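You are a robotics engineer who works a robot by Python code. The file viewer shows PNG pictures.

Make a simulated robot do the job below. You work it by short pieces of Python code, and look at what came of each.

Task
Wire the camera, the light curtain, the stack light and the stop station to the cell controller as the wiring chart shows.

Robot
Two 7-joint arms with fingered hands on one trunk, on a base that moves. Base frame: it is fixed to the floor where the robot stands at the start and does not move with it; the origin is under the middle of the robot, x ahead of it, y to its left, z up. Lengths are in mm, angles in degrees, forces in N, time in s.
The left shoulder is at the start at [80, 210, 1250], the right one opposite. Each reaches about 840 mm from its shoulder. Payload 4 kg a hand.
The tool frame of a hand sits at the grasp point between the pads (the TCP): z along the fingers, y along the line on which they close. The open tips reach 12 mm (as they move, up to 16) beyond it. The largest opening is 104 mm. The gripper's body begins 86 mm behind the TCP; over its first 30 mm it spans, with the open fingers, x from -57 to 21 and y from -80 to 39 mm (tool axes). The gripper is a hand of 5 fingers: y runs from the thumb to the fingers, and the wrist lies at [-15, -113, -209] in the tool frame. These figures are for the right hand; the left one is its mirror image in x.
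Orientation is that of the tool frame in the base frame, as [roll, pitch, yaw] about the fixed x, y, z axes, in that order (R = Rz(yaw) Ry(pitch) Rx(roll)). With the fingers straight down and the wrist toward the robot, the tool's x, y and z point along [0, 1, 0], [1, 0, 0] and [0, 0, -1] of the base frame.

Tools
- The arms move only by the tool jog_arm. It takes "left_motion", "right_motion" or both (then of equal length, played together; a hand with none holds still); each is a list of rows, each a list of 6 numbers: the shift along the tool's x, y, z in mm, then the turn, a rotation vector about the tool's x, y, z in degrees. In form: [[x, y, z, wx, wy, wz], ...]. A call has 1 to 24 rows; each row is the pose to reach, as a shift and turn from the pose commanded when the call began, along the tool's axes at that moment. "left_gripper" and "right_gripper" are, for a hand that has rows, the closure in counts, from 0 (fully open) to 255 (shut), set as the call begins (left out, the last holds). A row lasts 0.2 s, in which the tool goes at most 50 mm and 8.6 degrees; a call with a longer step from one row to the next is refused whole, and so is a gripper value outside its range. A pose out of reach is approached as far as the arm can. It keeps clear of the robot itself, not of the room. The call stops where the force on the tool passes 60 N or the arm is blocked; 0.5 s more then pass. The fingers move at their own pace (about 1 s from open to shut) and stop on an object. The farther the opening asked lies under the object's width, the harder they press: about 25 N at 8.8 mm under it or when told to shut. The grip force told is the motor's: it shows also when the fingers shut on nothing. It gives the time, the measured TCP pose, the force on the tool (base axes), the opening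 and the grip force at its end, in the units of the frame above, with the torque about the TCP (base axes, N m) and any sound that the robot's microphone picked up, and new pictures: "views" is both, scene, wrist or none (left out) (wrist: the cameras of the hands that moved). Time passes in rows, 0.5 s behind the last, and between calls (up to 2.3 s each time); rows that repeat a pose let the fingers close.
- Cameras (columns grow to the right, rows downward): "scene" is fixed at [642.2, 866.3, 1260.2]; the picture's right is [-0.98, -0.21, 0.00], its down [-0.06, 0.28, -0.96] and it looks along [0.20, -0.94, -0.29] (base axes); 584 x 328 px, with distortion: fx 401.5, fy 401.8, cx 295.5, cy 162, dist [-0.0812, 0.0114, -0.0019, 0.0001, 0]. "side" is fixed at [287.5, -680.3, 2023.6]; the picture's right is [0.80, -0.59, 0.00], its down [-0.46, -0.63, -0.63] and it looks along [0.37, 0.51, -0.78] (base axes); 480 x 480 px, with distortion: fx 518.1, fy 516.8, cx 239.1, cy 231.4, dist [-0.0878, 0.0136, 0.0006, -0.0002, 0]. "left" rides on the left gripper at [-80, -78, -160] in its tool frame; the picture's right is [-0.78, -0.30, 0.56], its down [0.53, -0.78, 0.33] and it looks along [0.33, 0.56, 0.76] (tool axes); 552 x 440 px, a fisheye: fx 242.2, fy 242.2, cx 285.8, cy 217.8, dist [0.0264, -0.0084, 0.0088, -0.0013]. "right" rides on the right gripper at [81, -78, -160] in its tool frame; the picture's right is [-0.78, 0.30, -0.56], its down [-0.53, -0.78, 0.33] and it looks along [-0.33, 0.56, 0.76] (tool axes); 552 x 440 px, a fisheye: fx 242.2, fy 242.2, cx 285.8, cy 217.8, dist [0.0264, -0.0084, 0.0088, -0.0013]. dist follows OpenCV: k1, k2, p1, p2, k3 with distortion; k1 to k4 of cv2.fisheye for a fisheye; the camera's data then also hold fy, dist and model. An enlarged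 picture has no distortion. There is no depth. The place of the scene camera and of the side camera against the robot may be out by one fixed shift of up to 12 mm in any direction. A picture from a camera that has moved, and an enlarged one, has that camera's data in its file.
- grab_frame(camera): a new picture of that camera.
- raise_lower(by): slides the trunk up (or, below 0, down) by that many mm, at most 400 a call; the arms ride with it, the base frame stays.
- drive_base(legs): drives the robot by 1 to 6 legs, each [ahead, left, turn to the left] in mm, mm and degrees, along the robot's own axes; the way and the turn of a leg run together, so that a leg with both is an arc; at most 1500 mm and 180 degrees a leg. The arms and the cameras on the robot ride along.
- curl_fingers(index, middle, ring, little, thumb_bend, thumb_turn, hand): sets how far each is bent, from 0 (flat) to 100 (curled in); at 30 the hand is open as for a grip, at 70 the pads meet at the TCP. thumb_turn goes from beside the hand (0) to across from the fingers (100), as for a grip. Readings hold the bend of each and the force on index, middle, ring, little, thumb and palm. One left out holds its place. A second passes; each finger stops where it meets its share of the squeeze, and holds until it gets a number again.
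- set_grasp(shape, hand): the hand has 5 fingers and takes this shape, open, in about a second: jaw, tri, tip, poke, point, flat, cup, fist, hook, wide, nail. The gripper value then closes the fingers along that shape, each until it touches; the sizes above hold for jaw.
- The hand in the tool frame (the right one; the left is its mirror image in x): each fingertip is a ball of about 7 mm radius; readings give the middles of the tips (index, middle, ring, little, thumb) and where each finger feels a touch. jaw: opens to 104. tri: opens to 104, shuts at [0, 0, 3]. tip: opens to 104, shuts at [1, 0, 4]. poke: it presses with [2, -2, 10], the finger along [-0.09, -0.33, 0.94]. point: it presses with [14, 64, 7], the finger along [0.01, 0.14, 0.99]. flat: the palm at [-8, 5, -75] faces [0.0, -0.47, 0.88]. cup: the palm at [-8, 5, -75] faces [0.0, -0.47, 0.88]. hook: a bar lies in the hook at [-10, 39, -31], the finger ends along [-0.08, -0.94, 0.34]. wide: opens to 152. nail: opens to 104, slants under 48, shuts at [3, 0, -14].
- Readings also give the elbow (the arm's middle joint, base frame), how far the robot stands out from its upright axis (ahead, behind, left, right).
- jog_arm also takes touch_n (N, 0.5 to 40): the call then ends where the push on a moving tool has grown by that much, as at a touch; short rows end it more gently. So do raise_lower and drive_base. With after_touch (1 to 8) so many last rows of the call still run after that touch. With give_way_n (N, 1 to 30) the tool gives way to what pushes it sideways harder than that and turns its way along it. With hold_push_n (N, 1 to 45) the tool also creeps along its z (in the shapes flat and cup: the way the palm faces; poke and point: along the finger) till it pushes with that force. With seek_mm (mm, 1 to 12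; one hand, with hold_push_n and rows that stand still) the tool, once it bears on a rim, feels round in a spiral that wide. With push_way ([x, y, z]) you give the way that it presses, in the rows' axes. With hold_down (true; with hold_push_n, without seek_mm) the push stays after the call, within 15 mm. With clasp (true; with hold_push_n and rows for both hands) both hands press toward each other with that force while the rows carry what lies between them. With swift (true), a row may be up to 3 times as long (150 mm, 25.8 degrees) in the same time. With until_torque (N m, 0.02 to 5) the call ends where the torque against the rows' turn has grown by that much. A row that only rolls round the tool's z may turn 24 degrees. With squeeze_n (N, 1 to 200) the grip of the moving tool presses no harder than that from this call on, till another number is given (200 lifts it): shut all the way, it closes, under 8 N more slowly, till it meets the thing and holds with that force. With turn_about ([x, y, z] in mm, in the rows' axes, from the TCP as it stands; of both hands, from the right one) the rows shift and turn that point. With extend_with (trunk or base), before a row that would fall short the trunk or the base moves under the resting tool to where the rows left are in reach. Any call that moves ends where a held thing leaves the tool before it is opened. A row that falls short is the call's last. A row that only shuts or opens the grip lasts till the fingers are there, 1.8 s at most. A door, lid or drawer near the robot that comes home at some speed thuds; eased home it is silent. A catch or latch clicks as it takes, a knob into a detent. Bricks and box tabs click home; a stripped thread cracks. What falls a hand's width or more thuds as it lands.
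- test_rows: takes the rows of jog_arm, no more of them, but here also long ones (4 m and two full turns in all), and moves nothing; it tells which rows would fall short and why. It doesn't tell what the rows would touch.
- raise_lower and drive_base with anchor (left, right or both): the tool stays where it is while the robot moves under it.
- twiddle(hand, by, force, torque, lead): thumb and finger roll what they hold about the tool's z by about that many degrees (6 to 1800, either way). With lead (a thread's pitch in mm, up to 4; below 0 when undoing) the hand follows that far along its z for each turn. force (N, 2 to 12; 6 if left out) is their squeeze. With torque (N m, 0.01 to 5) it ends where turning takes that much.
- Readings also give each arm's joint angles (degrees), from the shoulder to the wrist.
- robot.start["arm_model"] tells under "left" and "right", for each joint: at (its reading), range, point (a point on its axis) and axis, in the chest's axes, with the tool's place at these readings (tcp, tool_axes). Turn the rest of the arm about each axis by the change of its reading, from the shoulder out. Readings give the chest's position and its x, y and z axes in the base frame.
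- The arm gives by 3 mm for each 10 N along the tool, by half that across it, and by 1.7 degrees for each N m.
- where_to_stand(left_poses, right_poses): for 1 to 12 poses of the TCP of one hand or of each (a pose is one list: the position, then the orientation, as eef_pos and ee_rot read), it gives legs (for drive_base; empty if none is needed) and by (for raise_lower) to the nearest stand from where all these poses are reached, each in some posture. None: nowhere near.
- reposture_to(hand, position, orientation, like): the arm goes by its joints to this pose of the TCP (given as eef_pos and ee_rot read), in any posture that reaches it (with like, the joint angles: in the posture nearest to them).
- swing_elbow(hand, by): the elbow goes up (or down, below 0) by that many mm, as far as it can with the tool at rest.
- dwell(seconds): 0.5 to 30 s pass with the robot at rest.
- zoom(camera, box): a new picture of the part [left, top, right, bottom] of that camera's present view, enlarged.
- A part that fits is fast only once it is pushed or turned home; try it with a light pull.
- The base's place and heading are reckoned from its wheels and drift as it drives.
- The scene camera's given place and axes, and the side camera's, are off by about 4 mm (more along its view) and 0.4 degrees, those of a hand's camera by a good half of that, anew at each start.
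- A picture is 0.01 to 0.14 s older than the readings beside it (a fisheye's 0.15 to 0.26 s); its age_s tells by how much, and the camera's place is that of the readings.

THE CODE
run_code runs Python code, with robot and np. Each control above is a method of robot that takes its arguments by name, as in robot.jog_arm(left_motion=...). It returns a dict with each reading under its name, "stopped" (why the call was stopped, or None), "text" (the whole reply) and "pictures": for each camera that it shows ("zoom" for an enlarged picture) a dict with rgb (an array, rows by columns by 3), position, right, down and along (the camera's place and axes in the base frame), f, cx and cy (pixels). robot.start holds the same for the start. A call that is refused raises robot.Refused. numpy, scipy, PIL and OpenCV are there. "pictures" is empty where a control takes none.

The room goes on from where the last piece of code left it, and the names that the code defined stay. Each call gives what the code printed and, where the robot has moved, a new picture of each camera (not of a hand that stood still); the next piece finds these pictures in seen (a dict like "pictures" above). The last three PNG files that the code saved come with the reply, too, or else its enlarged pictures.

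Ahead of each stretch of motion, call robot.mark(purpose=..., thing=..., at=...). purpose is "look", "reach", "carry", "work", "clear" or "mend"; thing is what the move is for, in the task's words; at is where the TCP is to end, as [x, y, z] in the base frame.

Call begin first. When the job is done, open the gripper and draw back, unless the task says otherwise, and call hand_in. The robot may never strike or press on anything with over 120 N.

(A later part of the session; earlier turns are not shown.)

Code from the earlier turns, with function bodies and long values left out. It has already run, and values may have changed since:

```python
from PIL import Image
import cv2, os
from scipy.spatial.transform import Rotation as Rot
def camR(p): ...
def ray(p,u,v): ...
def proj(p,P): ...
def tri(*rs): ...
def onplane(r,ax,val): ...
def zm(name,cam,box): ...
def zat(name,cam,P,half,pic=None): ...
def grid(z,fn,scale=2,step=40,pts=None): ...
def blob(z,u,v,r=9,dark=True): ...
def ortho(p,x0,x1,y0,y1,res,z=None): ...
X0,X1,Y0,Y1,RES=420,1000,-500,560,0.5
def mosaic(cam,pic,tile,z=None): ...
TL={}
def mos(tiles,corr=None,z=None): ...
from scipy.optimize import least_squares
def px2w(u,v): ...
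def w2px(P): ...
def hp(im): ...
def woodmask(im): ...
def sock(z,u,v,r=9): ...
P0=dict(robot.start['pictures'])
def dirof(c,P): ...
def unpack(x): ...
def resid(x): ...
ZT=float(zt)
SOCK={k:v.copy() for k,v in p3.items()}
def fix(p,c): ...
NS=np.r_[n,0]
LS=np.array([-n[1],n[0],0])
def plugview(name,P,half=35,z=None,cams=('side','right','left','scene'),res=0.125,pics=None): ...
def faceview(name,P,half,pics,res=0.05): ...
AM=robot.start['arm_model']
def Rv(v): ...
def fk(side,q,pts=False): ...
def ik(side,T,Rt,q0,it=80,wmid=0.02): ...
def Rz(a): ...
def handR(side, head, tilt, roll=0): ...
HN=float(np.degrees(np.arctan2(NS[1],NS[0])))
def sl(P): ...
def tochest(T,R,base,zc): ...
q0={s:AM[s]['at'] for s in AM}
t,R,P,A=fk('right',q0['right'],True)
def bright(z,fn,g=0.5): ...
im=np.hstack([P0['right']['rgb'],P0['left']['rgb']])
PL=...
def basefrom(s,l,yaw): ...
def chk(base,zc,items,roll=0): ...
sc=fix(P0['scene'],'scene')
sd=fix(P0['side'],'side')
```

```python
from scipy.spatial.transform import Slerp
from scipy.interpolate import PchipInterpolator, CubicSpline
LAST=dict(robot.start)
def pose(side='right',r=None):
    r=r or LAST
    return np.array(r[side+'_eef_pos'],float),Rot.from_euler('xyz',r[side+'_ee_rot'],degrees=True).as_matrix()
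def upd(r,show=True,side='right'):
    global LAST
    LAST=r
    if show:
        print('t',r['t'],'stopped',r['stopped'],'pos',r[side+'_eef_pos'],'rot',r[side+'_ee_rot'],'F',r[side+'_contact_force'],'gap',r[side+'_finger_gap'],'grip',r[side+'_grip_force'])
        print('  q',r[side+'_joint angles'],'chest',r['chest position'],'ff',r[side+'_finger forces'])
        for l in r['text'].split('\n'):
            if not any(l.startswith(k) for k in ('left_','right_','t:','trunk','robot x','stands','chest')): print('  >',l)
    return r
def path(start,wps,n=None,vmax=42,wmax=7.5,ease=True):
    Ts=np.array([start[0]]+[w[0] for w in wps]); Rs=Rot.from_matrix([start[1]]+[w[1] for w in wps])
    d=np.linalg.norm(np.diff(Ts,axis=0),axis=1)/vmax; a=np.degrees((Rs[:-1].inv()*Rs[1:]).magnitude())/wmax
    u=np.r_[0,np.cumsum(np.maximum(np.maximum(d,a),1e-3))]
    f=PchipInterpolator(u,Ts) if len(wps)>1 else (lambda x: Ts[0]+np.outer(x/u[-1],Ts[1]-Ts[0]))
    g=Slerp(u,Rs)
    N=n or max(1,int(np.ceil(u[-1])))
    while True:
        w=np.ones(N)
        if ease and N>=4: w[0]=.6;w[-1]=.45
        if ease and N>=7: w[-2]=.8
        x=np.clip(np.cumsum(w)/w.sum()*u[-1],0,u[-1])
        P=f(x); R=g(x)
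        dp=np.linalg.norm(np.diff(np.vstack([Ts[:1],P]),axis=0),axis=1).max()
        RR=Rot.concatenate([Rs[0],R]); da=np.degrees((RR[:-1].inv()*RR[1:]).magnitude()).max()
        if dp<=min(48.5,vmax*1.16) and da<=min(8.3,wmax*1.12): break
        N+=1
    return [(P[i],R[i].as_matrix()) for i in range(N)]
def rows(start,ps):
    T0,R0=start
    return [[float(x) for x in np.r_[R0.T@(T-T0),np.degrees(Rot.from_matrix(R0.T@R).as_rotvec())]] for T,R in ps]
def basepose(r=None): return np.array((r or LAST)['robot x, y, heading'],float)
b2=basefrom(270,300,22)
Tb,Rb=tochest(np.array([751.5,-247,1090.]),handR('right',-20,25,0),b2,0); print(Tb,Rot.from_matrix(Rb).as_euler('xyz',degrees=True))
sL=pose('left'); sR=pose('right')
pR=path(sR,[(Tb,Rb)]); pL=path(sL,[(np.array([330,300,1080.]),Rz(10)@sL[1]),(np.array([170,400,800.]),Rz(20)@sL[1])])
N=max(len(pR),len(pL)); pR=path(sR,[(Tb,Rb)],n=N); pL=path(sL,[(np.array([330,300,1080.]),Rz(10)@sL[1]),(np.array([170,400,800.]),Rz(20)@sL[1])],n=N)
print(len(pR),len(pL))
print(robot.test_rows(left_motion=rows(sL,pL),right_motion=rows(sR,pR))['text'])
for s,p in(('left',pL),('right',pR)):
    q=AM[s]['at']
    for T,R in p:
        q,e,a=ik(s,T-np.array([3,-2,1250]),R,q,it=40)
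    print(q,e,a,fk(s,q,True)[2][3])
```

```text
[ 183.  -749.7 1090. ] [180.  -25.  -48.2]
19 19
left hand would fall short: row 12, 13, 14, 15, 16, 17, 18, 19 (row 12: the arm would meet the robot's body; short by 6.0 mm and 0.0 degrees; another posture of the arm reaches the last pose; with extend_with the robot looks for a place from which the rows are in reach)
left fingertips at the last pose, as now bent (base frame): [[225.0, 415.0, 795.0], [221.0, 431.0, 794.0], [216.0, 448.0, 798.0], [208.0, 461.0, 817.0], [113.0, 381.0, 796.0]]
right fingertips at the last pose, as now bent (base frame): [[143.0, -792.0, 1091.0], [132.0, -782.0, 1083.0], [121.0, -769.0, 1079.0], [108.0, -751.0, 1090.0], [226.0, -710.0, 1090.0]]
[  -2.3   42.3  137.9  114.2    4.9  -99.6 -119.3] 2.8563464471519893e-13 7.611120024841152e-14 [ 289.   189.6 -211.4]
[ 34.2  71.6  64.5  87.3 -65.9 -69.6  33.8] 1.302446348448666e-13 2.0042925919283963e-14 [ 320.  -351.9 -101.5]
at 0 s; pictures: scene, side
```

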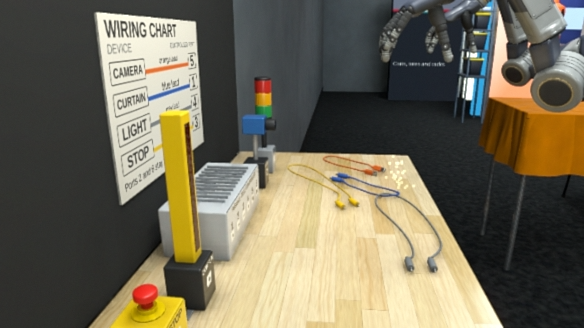

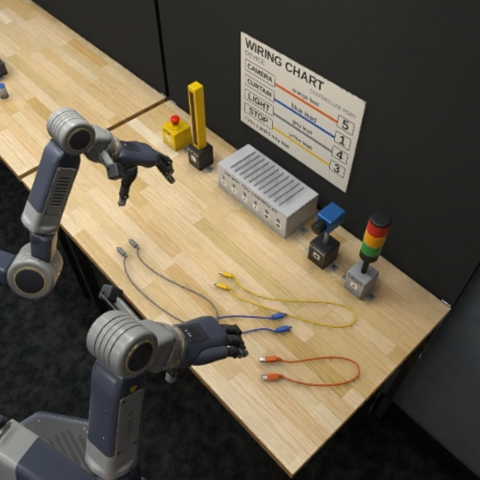

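```python
wL=[(np.array([500,330,1170.]),Rz(40)@sL[1]),(np.array([270,590,1100.]),Rz(80)@sL[1])]
N=max(len(path(sR,[(Tb,Rb)])),len(path(sL,wL))); pR=path(sR,[(Tb,Rb)],n=N); pL=path(sL,wL,n=N)
print(len(pR),len(pL))
print(robot.test_rows(left_motion=rows(sL,pL),right_motion=rows(sR,pR))['text'])
q=AM['left']['at']
for T,R in pL: q,e,a=ik('left',T-np.array([3,-2,1250]),R,q,it=40)
print(q,e,a,fk('left',q,True)[2][3])
```

```text
19 19
every row is in reach
left fingertips at the last pose, as now bent (base frame): [[284.0, 647.0, 1095.0], [268.0, 651.0, 1094.0], [251.0, 655.0, 1098.0], [236.0, 655.0, 1117.0], [258.0, 533.0, 1096.0]]
right fingertips at the last pose, as now bent (base frame): [[143.0, -792.0, 1091.0], [132.0, -782.0, 1083.0], [121.0, -769.0, 1079.0], [108.0, -751.0, 1090.0], [226.0, -710.0, 1090.0]]
[  7.   88.2  75.4 108.3 -71.9 -73.9 -35.9] 2.1457920056692358e-13 1.6020723626267115e-14 [376.3 229.1 -13.5]
at 0 s; pictures: scene, side
```

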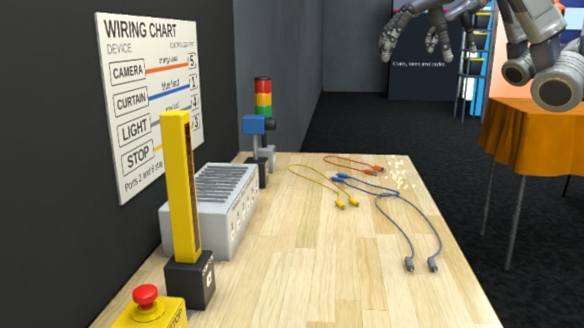

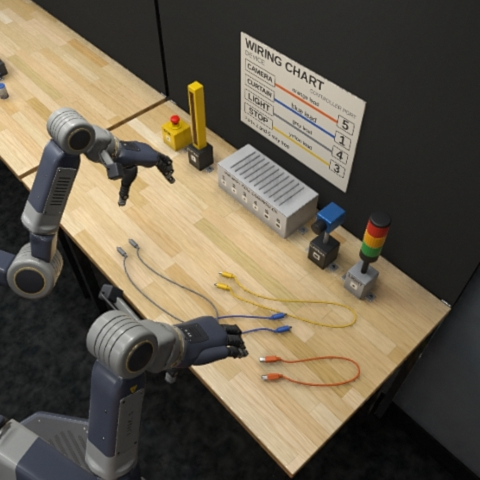

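```python
robot.mark(purpose='reach',thing='blue lead, first plug',at=[751.5,-247,869])
r=upd(robot.set_grasp(shape='tip',hand='right')); print(r['right_fingertips'],r['right_bend'])
sL=pose('left'); sR=pose('right')
pR=path(sR,[(Tb,Rb)],n=N); pL=path(sL,wL,n=N)
r=upd(robot.jog_arm(left_motion=rows(sL,pL),right_motion=rows(sR,pR),right_gripper=165))
print(r['text'])
```

```text
t 0.9 stopped None pos [467.1, -342.5, 1224.8] rot [-179.9, -0.1, 89.9] F [0.1, -0.3, 0.7] gap 103.4 grip 0.1
  q [55.7, 79.2, -31.1, 99.0, 62.3, -115.5, 18.5] chest [3.1, -2.0, 1249.6] ff [0.0, 0.0, 0.1, 0.0, 0.1, 0.0]
[[1.2, 57.9, 3.4], [-8.8, -4.5, -42.4], [-25.0, -6.9, -51.7], [-36.2, -9.7, -54.5], [0.3, -58.8, 2.2]] [31.0, 90.0, 92.0, 92.0, 30.0, 97.0]
t 5.8 stopped None pos [182.8, -748.3, 1091.4] rot [179.8, -25.0, -47.7] F [-0.5, -0.3, 0.2] gap 38.2 grip 0.0
  q [92.1, 53.2, -27.8, 87.9, -5.2, -102.5, 76.2] chest [2.7, -1.2, 1249.4] ff [0.0, 0.0, 0.0, 0.0, 0.1, 0.0]
  > left joints allow a turn about the tool's z of: [100.0, -140.0]
  > right joints allow a turn about the tool's z of: [130.0, -230.0]
t: 5.8
left_eef_pos: [266.1, 590.9, 1096.4]
left_ee_rot: [-179.7, 0.2, 169.8]
left_contact_force: [-0.6, 0.6, -0.3]
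left_ft_torque: [-0.03, -0.01, -0.05]
left_finger_gap: 103.7
left_grip_force: 0.1
left_shape: jaw
left_bend: [30.0, 30.0, 30.0, 30.0, 30.0, 97.0]
left_finger forces: [0.0, 0.1, 0.0, 0.0, 0.0, 0.0]
left_fingertips: [[-6.4, 58.4, 3.7], [10.4, 59.2, 3.8], [28.3, 59.9, 0.5], [43.8, 57.0, -18.8], [0.1, -59.4, 1.7]]
left_joint angles: [13.6, 73.4, 63.6, 108.6, -60.3, -88.9, -30.7]
left_elbow: [361.6, 262.0, 1156.3]
right_eef_pos: [182.8, -748.3, 1091.4]
right_ee_rot: [179.8, -25.0, -47.7]
right_contact_force: [-0.5, -0.3, 0.2]
right_ft_torque: [0.0, 0.05, 0.03]
right_finger_gap: 38.2
right_grip_force: 0.0
right_shape: tip
right_bend: [56.0, 93.0, 95.0, 96.0, 55.0, 100.0]
right_finger forces: [0.0, 0.0, 0.0, 0.0, 0.1, 0.0]
right_fingertips: [[0.0, 25.9, 3.7], [-9.5, -4.4, -46.9], [-25.1, -7.2, -56.3], [-35.6, -8.5, -62.1], [0.0, -25.9, 2.3]]
right_joint angles: [92.1, 53.2, -27.8, 87.9, -5.2, -102.5, 76.2]
right_elbow: [63.0, -438.3, 1057.8]
left joints allow a turn about the tool's z of: [100.0, -140.0]
right joints allow a turn about the tool's z of: [130.0, -230.0]
trunk travel left (down, up): [-625.0, 215.0]
robot x, y, heading: [-2.5, 3.6, 0.0]
stands out: [435.0, 270.0, 669.0, 781.0]
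chest position: [2.7, -1.2, 1249.4]
chest axes: [[1.0, 0.0, -0.0016], [0.0, 1.0, 0.0006], [0.0016, -0.0006, 1.0]]
at 6 s; pictures: scene, right, left, side
```

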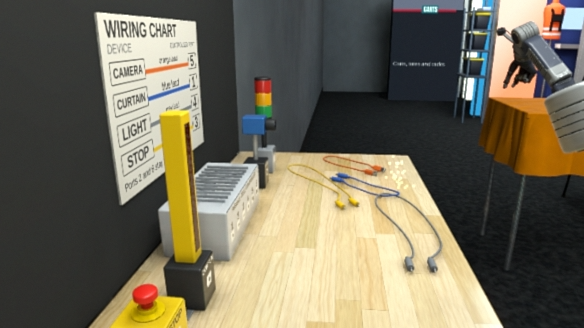

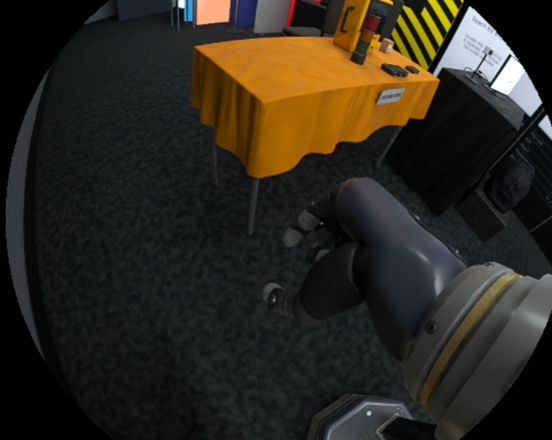

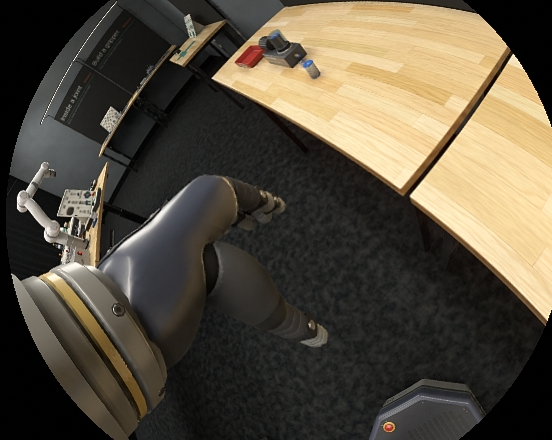

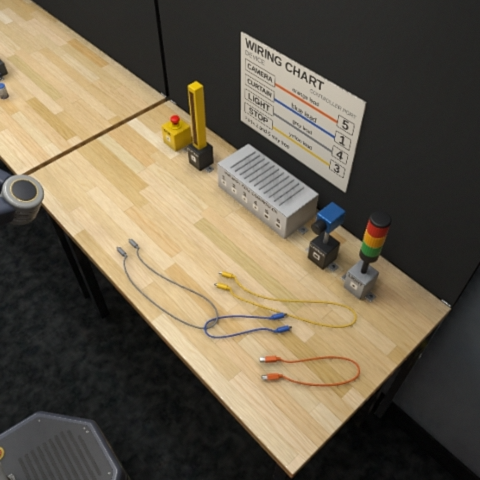

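```python
TL['side']=mosaic('side',P0['side'],110)
Y1=640
MO={c:mos(TL[c],lambda p:fix(p,c)) for c in ('side','right')}
MAP,MAPM=MO['side']
Image.fromarray(MAP).resize((1710,870)).save('map.png')
for uv in ((104,315),(88,298)): print(sl(onplane(ray(sd,*uv),2,0)))
print('edge',sl(onplane(ray(sd,292,474),2,ZT)),sl(onplane(ray(sd,33,176),2,ZT)))
z=zm('tips','right',[235,200,345,320]); T,R=pose()
ft=np.array(LAST['right_fingertips']); grid(z,'a.png',pts=T+ft@R.T)
print(R.T@(z['position']-T),R.T@camR(z))
```

```text
[557.6 552. ]
[552.4 677. ]
edge [ 490.6 -580.3] [525.  599.6]
[  80.6  -77.8 -160.2] [[-0.8 -0.5 -0.3]
 [ 0.3 -0.8  0.6]
 [-0.6  0.3  0.8]]
at 6 s; pictures: map.png, a.png
```

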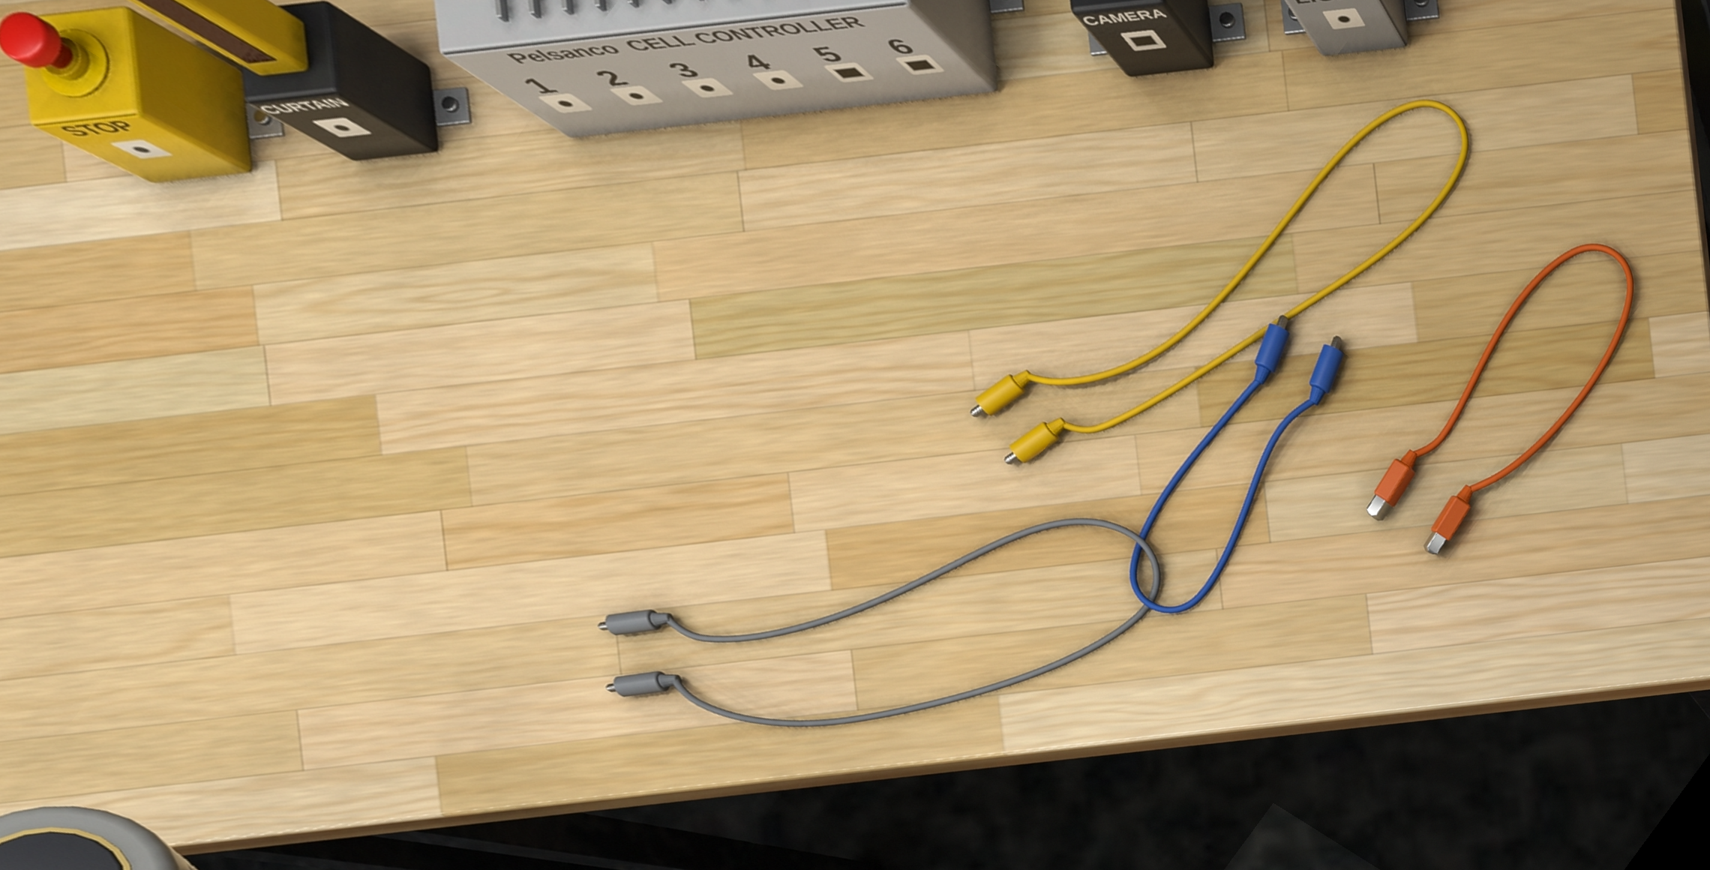

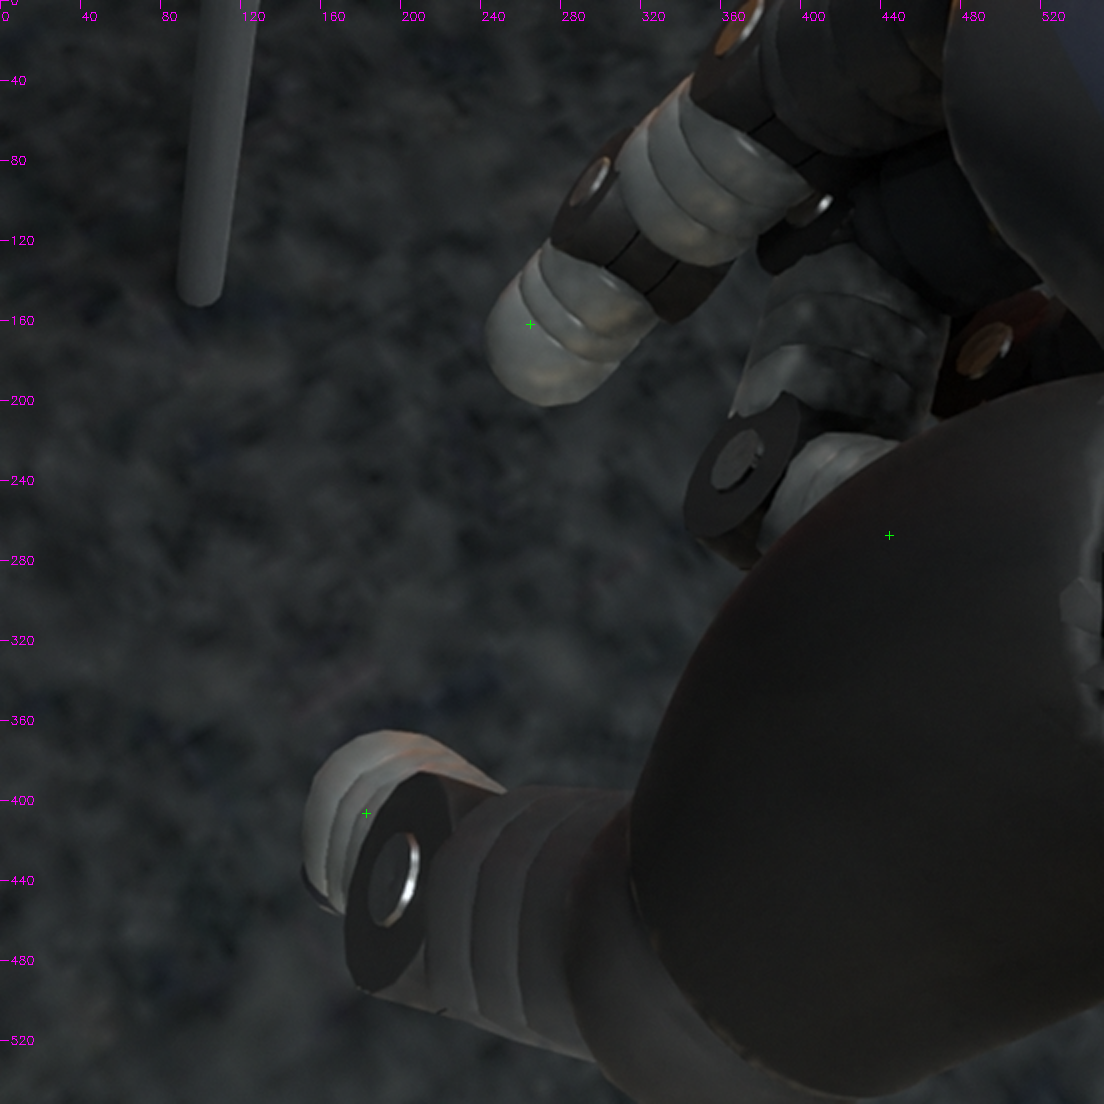

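```python
def leg_to(b):
    cur=basepose(); th=np.radians(b[2]-cur[2]); d=Rz(-cur[2])@np.array([b[0]-cur[0],b[1]-cur[1],0])
    k=1 if abs(th)<1e-6 else (th/2)/np.sin(th/2)
    v=k*(Rz(-np.degrees(th)/2)@d); return [float(v[0]),float(v[1]),float(np.degrees(th))]
lg=leg_to(b2); print(lg)
r=upd(robot.drive_base(legs=[lg])); print(r['robot x, y, heading'],b2,r['chest axes'])
```

```text
[313.3988776897092, 258.5070382101331, 28.18723982759596]
t 8.8 stopped None pos [742.3, -262.0, 1092.1] rot [179.8, -25.0, -20.3] F [-0.6, 0.0, 0.2] gap 38.2 grip 0.2
  q [92.0, 53.3, -27.8, 87.9, -5.2, -102.5, 76.2] chest [236.8, 319.7, 1249.5] ff [0.0, 0.0, 0.0, 0.0, 0.0, 0.0]
[237.3, 321.6, 27.7] (np.float64(236.09386312504375), np.float64(327.35254358977136), 28.18723982759596) [[0.8872, 0.4613, -0.0022], [-0.4613, 0.8872, 0.0001], [0.0019, 0.001, 1.0]]
at 9 s; pictures: scene, right, left, side
```

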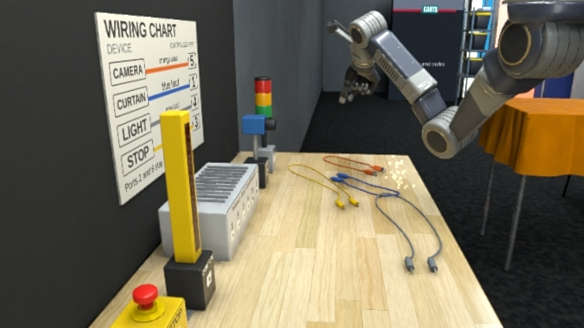

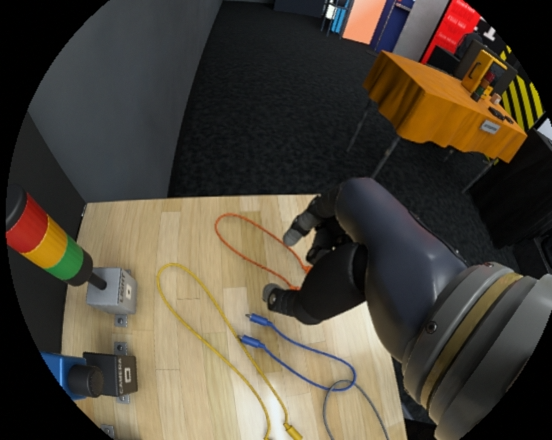

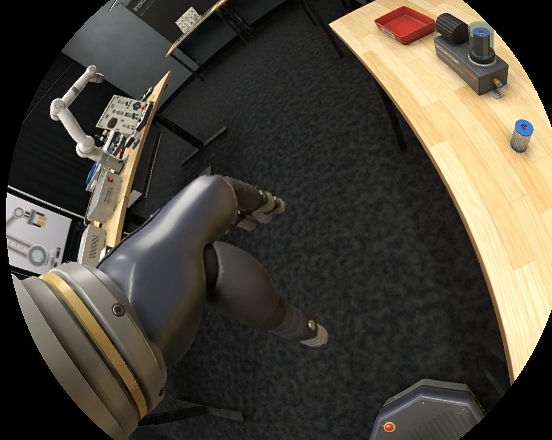

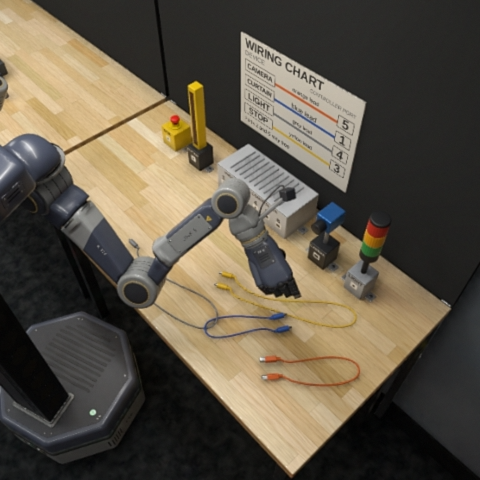

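```python
MAPH=np.clip(hp(MAP),-.12,.12); MAPW=cv2.erode((woodmask(MAP)&MAPM).astype(np.uint8),np.ones((9,9)))>0
def xf(p,M):
    R,t=M; q=dict(p); q['position']=R@p['position']+t
    for a in('right','down','along'): q[a]=R@p[a]
    return q
def comp(A,B): return (A[0]@B[0],A[0]@B[1]+A[1])
def inv(A): return (A[0].T,-A[0].T@A[1])
I4=(np.eye(3),np.zeros(3))
def hpm(im,m):
    g=(np.log(im.astype(np.float32).mean(2)+10)+np.log(im[...,2].astype(np.float32)+10))/2
    m=m.astype(np.float32)
    lo=cv2.GaussianBlur(g*m,(0,0),12)/(cv2.GaussianBlur(m,(0,0),12)+1e-4)
    return np.clip(cv2.GaussianBlur(g,(0,0),1.2)-lo,-.12,.12)*m
MAPH=hpm(MAP,MAPW)
def orth_multi(pics,x0,x1,y0,y1):
    out=None
    for p in pics:
        im,m=ortho(p,x0,x1,y0,y1,RES)
        if out is None: out=np.zeros_like(im);M=np.zeros(m.shape,bool)
        out[m]=im[m];M|=m
    return out,M
def localize(pics,M0,center=None,rad=230,search=(30,6,3),verbose=True):
    M=M0; c0=xf(pics[0],M)['position']
    c=c0 if center is None else center
    i0=max(0,int((X1-c[0]-rad)/RES)); i1=min(MAP.shape[0],int((X1-c[0]+rad)/RES)); j0=max(0,int((Y1-c[1]-rad)/RES)); j1=min(MAP.shape[1],int((Y1-c[1]+rad)/RES))
    xa,xb,ya,yb=X1-i1*RES+.01,X1-i0*RES,Y1-j1*RES+.01,Y1-j0*RES
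    ref=MAPH[i0:i1,j0:j1]; rm=MAPW[i0:i1,j0:j1]
    for it,s in enumerate(search):
        im,m=orth_multi([xf(p,M) for p in pics],xa,xb,ya,yb)
        m=cv2.erode((woodmask(im)&m).astype(np.uint8),np.ones((9,9)))>0
        h=hpm(im,m); s=int(s/RES); b=40 if it else 56
        o=xf(pics[0],M)['position']; data=[]
        for v in range(b+s,h.shape[0]-b-s,40):
            for u in range(b+s,h.shape[1]-b-s,40):
                if m[v-b:v+b+1,u-b:u+b+1].mean()<.75 or rm[v-b:v+b+1,u-b:u+b+1].mean()<.75: continue
                r=cv2.matchTemplate(ref[v-b-s:v+b+s+1,u-b-s:u+b+s+1],h[v-b:v+b+1,u-b:u+b+1],cv2.TM_CCOEFF_NORMED)
                _,mx,_,(i,j)=cv2.minMaxLoc(r)
                if mx<.6 or not(0<i<2*s and 0<j<2*s): continue
                Hh=-np.array([[r[j,i-1]-2*mx+r[j,i+1],(r[j+1,i+1]+r[j-1,i-1]-r[j+1,i-1]-r[j-1,i+1])/4],[0,r[j-1,i]-2*mx+r[j+1,i]]],float); Hh[1,0]=Hh[0,1]
                ev,V=np.linalg.eigh(Hh)
                if ev[0]<=1e-5: continue
                d=np.linalg.solve(Hh,np.array([(r[j,i+1]-r[j,i-1])/2,(r[j+1,i]-r[j-1,i])/2])); d=np.clip(d,-1,1)
                W=(V*np.sqrt(ev/0.05/(1.05-mx)*.15)).T
                data.append((np.array([xb-v*RES,yb-u*RES,ZT]),np.array([xb-(v+j-s+d[1])*RES,yb-(u+i-s+d[0])*RES]),W))
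        if len(data)<6: print('few matches',len(data)); return M
        Pa=np.array([d[0] for d in data]);Pb=np.array([d[1] for d in data]);W=np.array([d[2] for d in data])
        def f(x):
            R=Rv(np.radians(x[3:])); d=(Pa-o)@R.T; oo=o+x[:3]
            Q=oo[:2]+d[:,:2]*((ZT-oo[2])/d[:,2:])
            e=(Q-Pb)[:,::-1]
            return np.r_[np.einsum('nij,nj->ni',W,e).ravel()/0.25,x[:3]/20,x[3:]/2]
        x0=np.r_[np.median(Pb-Pa[:,:2],axis=0),0,0,0,0]
        so=least_squares(f,x0,loss='soft_l1'); so=least_squares(f,so.x,loss='cauchy'); x=so.x
        R=Rv(np.radians(x[3:])); M=comp((R,o+x[:3]-R@o),M)
    cov=np.linalg.inv(so.jac.T@so.jac)
    if verbose:
        p=pics[0]['position']
        print('loc n=%d med=%.2f shift'%(len(data),np.median(np.abs(so.fun))),(M[0]@p+M[1]-p).round(2),'rot',np.degrees(Rot.from_matrix(M[0]).as_rotvec()).round(2).tolist(),'sd',np.sqrt(np.diag(cov)).round(2).tolist())
    return M
def handpics(boxes=((150,150,300,300),(150,280,300,430),(60,200,210,350))):
    return [robot.grab_frame(camera='right')['pictures']['right']]+[zm('t','right',b) for b in boxes]
np.set_printoptions(precision=2)
hp1=handpics(((140,190,290,340),(140,290,290,440),(270,310,400,440)))
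Mc=localize(hp1,I4,center=np.array([750,-250,0.]))
Mc2=localize(hp1[:1],Mc,center=np.array([750,-250,0.]),search=(6,3))
HE=[dict(T=pose(),cam=xf(hp1[0],Mc),stand=1)]
```

```text
loc n=209 med=0.23 shift [ 5.78 -0.94  3.3 ] rot [0.21, -0.02, 0.13] sd [0.15, 0.14, 0.03, 0.02, 0.02, 0.0]
loc n=180 med=0.27 shift [ 4.95 -0.93  3.22] rot [0.3, -0.03, 0.06] sd [0.34, 0.3, 0.07, 0.04, 0.04, 0.01]
at 9 s; pictures: 134_zoom.png, 135_zoom.png, 136_zoom.png
```

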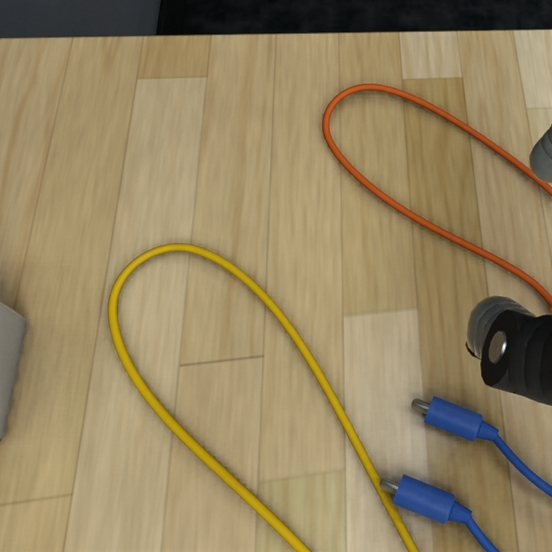

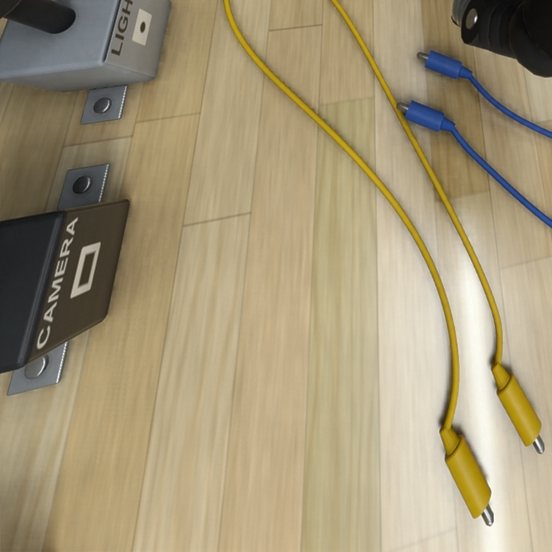

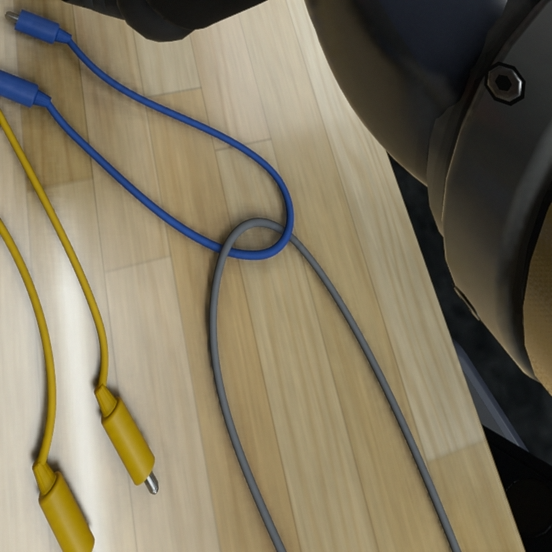

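```python
def campose(p): return (camR(p),np.array(p['position'],float))
def TR(p): return (p[1],p[0])
def RT(M): return (M[1],M[0])
def ortho3(R):
    u,s,vt=np.linalg.svd(R); return u@vt
T0r=pose('right',robot.start)
E0=comp(inv(TR(T0r)),campose(P0['right'])); E=comp(inv(TR(T0r)),campose(fix(P0['right'],'right')))
E=(ortho3(E[0]),E[1]); print(E0[1],E[1])
def toolpic(p,T):  # picture with the camera in the tool frame, by the calibrated mount
    nom=comp(inv(TR(T)),campose(seen_cam)); return xf(xf(p,inv(TR(T))),comp(E,inv(nom)))
def getW(camfull_map):
    # map <- reported frame, from a located hand camera
    cm=campose(camfull_map); cm=(ortho3(cm[0]),cm[1])
    return comp(comp(cm,inv(E)),inv(TR(pose())))
W=getW(xf(hp1[0],Mc))
def showW():
    T,R=pose(); print('W: tcp shift',(W[0]@T+W[1]-T).round(2),'rot',np.degrees(Rot.from_matrix(W[0]).as_rotvec()).round(2))
showW()
def here(): return RT(comp(W,TR(pose())))
PIN=np.array([0.3,0,3.0])
def graspT(P,R): return np.array(P,float)-R@PIN
def go(wps,test=True,vmax=42,wmax=7.5,n=None,extra=0,ease=True,**kw):
    s=here(); ps=path(s,wps,vmax=vmax,wmax=wmax,n=n,ease=ease); ps=ps+[ps[-1]]*extra; rw=rows(s,ps)
    assert len(rw)<=24,len(rw)
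    if test:
        t=robot.test_rows(right_motion=rw)['text']
        if 'every row is in reach' not in t: print(t); raise RuntimeError('short')
    r=upd(robot.jog_arm(right_motion=rw,**kw)); print('  rows',len(rw),'err',(here()[0]-wps[-1][0]).round(1),np.degrees(Rot.from_matrix(here()[1]@wps[-1][1].T).as_rotvec()).round(1))
    return r
Rg=handR('right',-18.5,25,0); Pg=np.array([752.0,-247.1,ZT+8.0])
go([(graspT(Pg+[0,0,24],Rg),Rg)],right_gripper=196)
print(LAST['right_fingertips'],LAST['right_elbow'])
hp2=handpics(((200,190,330,320),(120,200,260,340),(170,300,310,440)))
Mc=localize(hp2,Mc,center=Pg,search=(6,3)); W=getW(xf(hp2[0],Mc)); showW(); HE.append(dict(T=pose(),cam=xf(hp2[0],Mc),stand=1))
T,R=here(); print('pinch',T+R@PIN)
ft=T+np.array(LAST['right_fingertips'])[[0,4]]@R.T
grid(xf(hp2[1],Mc),'a.png',pts=np.vstack([ft,[[765.5,-251.6,ZT+6.75],[738.6,-242.6,ZT+6.75]]]))
for c,h in(('scene',14),('side',20)):
    z=fix(zat('t',c,Pg+[0,0,15],h,fix(P0[c],c)),c); grid(z,c+'.png',pts=ft)
```

```text
[  81.48  -77.98 -159.62] [  83.49  -79.02 -161.5 ]
W: tcp shift [ 5.62  1.22 -0.76] rot [ 0.03 -0.02  0.19]
t 10.9 stopped None pos [746.0, -249.0, 895.3] rot [-179.7, -25.1, -19.0] F [0.1, -0.4, -0.4] gap 23.4 grip 0.0
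  q [90.5, 28.1, -26.6, 80.9, -16.9, -73.9, 81.7] chest [237.4, 318.3, 1249.9] ff [0.1, 0.0, 0.1, 0.1, 0.0, 0.1]
  > right joints allow a turn about the tool's z of: [120.0, -220.0]
  rows 5 err [ 1.1 -1.  -1.4] [ 0.3 -0.2 -0.2]
[[-0.3, 18.6, 3.9], [-9.5, -4.4, -46.9], [-24.2, -7.0, -54.3], [-37.2, -8.3, -62.1], [-0.3, -18.9, 2.7]] [453.0, 53.4, 980.9]
loc n=129 med=0.48 shift [5.17 2.23 2.58] rot [0.21, 0.1, 0.05] sd [0.12, 0.19, 0.12, 0.04, 0.02, 0.02]
W: tcp shift [3.73 3.01 0.01] rot [-0.03  0.05  0.1 ]
pinch [ 751.19 -246.48  892.72]
at 11 s; pictures: scene, right, side, a.png, scene.png, side.png
```

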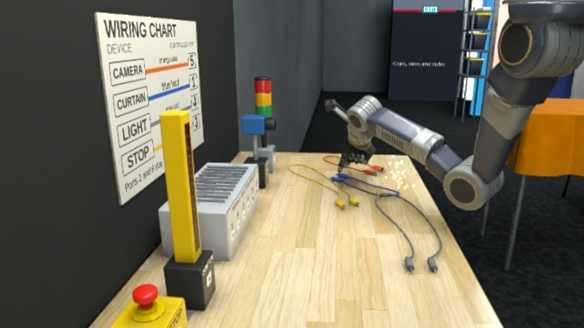

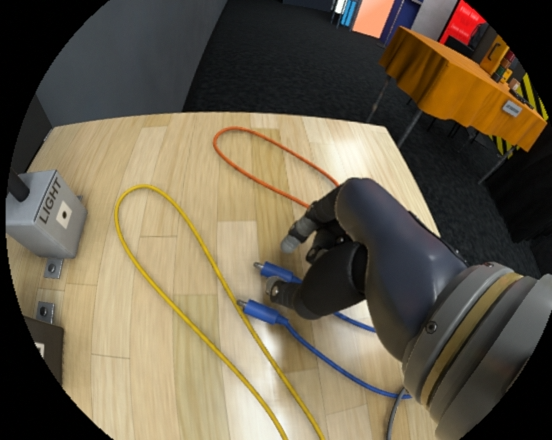

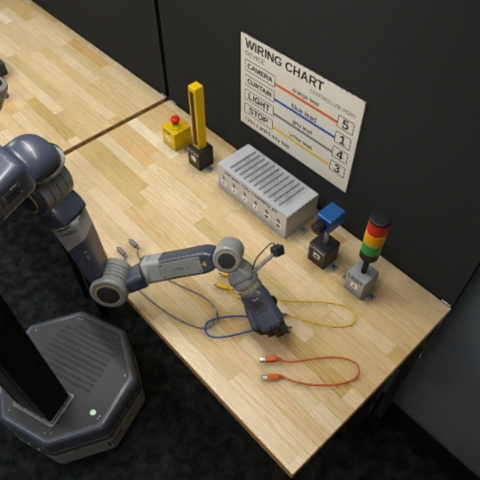

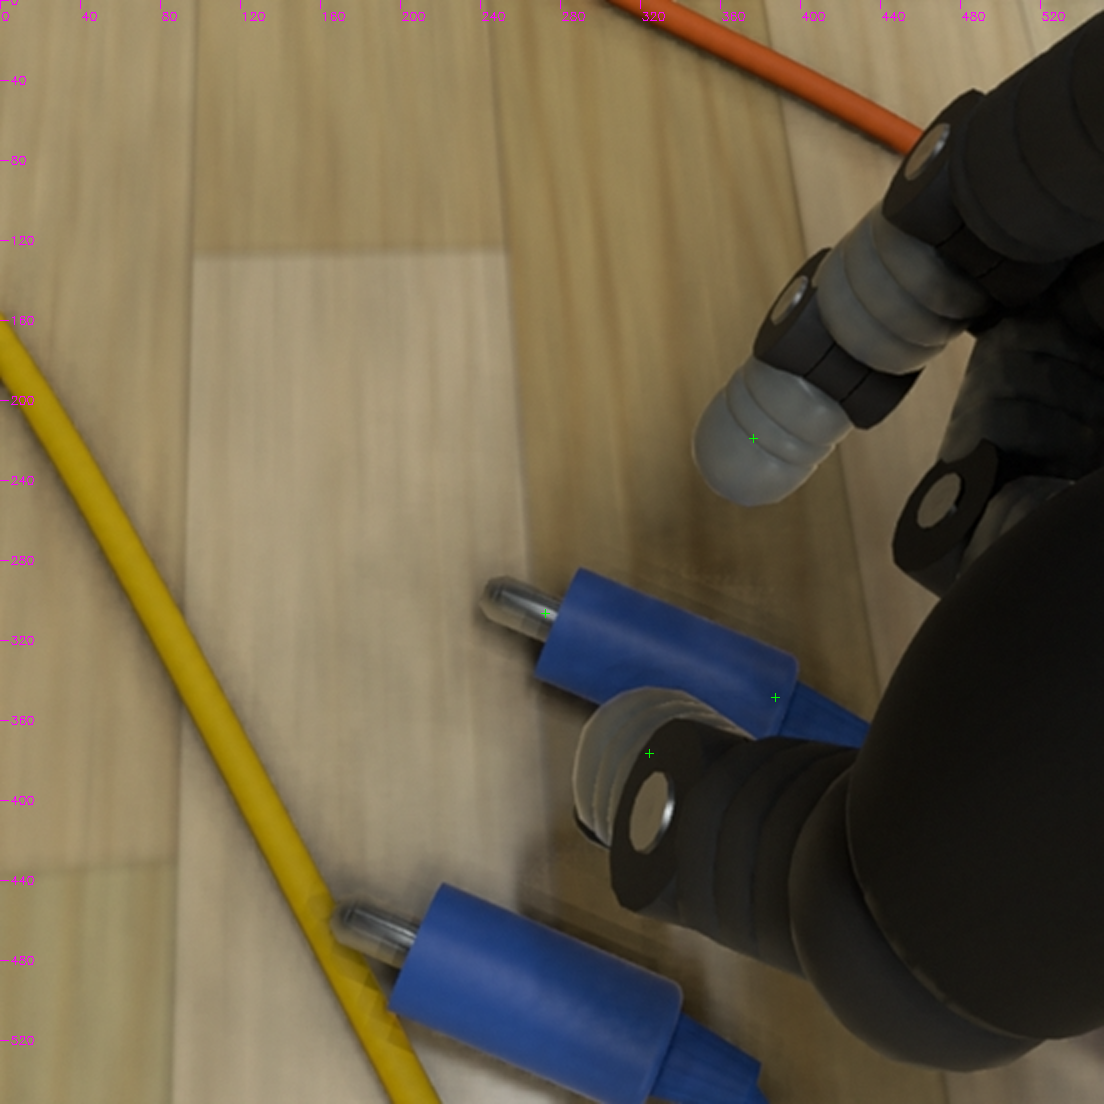

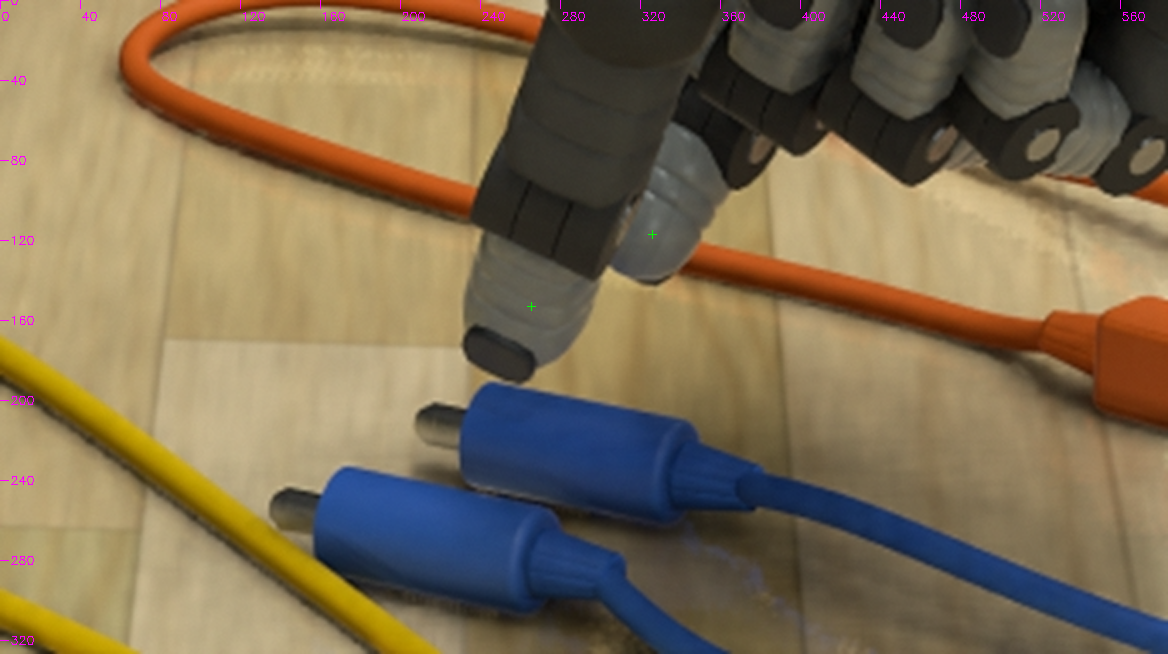

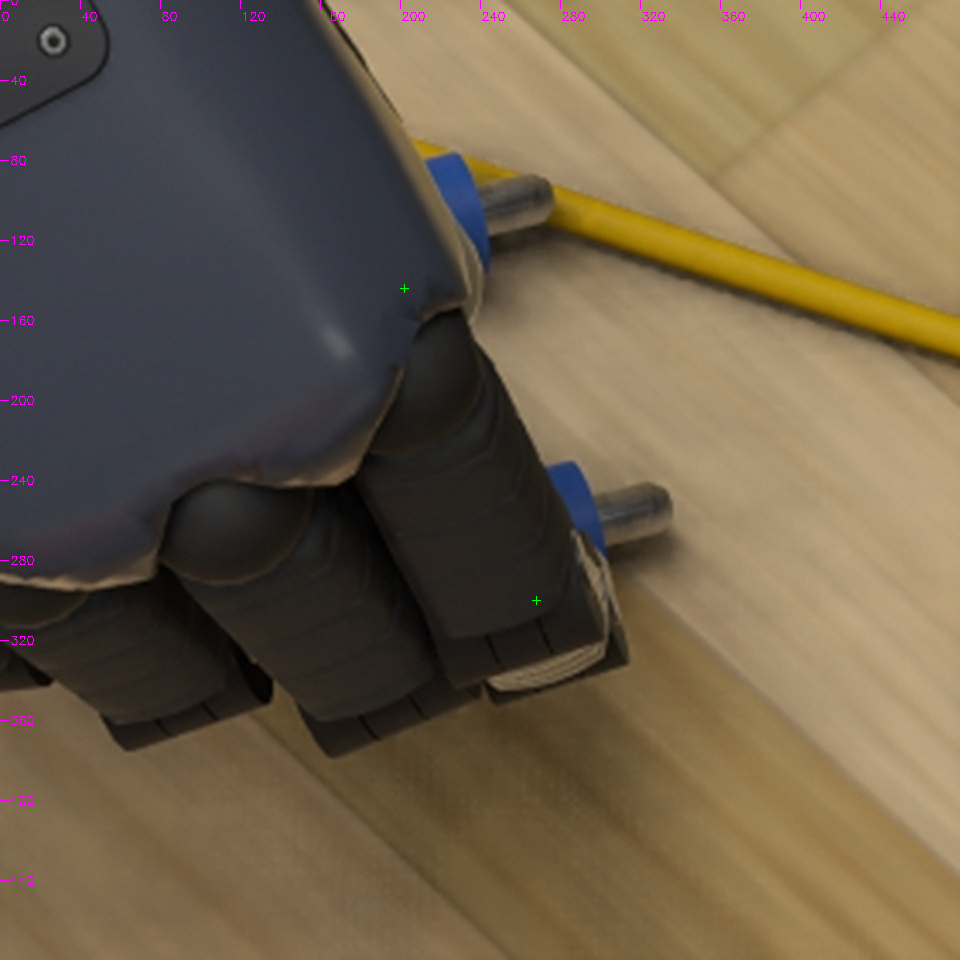

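```python
Pg=np.array([752.0,-247.1,ZT+7.6])
go([(graspT(Pg,Rg),Rg)],vmax=8,touch_n=3)
T,R=here(); print('pinch',T+R@PIN,ZT, LAST['right_contact_force'])
```

```text
t 12.7 stopped stopped in row 3 (right hand): the force on the tool changed by as much as was asked; the commanded pose now lies on the row's line, as far along as the tool got pos [747.2, -248.9, 873.7] rot [179.7, -24.9, -18.3] F [0.6, 1.0, -0.3] gap 24.9 grip 0.0
  q [90.2, 26.7, -26.6, 78.3, -18.5, -70.2, 83.0] chest [237.5, 318.3, 1249.8] ff [0.1, 0.0, 0.0, 0.1, 0.0, 0.0]
  > right joints allow a turn about the tool's z of: [120.0, -220.0]
  > stopped in row 3 (right hand): the force on the tool changed by as much as was asked; the commanded pose now lies on the row's line, as far along as the tool got
  rows 3 err [0.4 0.7 2.2] [-0.3  0.2  0.2]
pinch [ 752.36 -246.4   871.11] 861.3311580130623 [0.6, 1.0, -0.3]
at 13 s; pictures: scene, right, side
```

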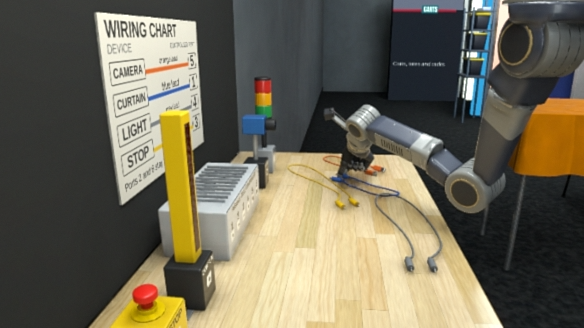

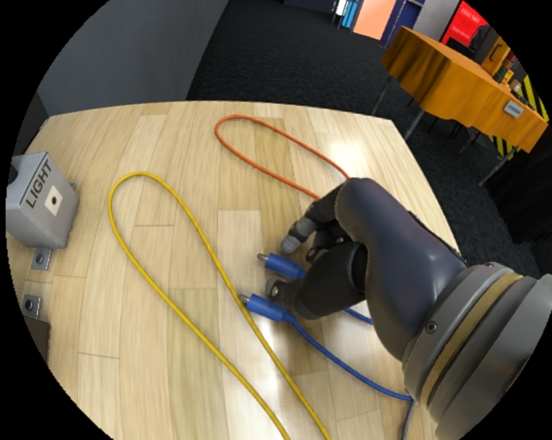

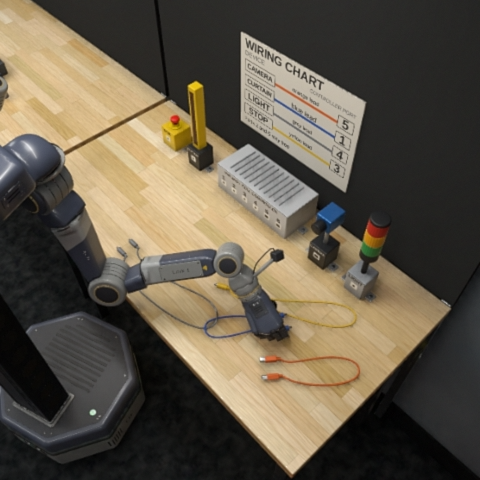

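```python
def reloc(boxes=((215,215,325,325),(120,200,260,340),(170,300,310,440)),search=(6,3)):
    global Mc,W,HP
    HP=handpics(boxes); T,R=here()
    M0=comp(comp(TR((T,R)),E),inv(campose(HP[0]))); M0=(ortho3(M0[0]),M0[1]); M0=(M0[0],(R@E[1]+T)-M0[0]@HP[0]['position'])
    Mc=localize(HP,M0,center=(T+R@E[1]+T)/2,search=search); W=getW(xf(HP[0],Mc)); showW(); HE.append(dict(T=pose(),cam=xf(HP[0],Mc),base=basepose()))
    T,R=here(); print('pinch',T+R@PIN,'above bench',(T+R@PIN)[2]-ZT)
def tipsW():
    T,R=here(); return T+np.array(LAST['right_fingertips'])[[0,4]]@R.T
reloc(); ft=tipsW(); print(ft)
fl=ft.copy(); fl[:,2]=ZT
grid(xf(HP[1],Mc),'a.png',pts=np.vstack([ft,fl]))
z=fix(zat('t','scene',Pg,10,fix(P0['scene'],'scene')),'scene'); grid(z,'scene.png',pts=np.vstack([ft,fl]))
```

```text
loc n=113 med=0.39 shift [7.02 0.47 4.02] rot [0.2, 0.08, -0.08] sd [0.09, 0.18, 0.12, 0.04, 0.02, 0.02]
W: tcp shift [4.35 2.35 0.04] rot [ 0.03  0.04 -0.05]
pinch [ 753.   -247.05  871.15] above bench 9.815583750363544
[[ 746.94 -264.64  870.16]
 [ 758.98 -228.28  870.71]]
at 13 s; pictures: a.png, scene.png
```

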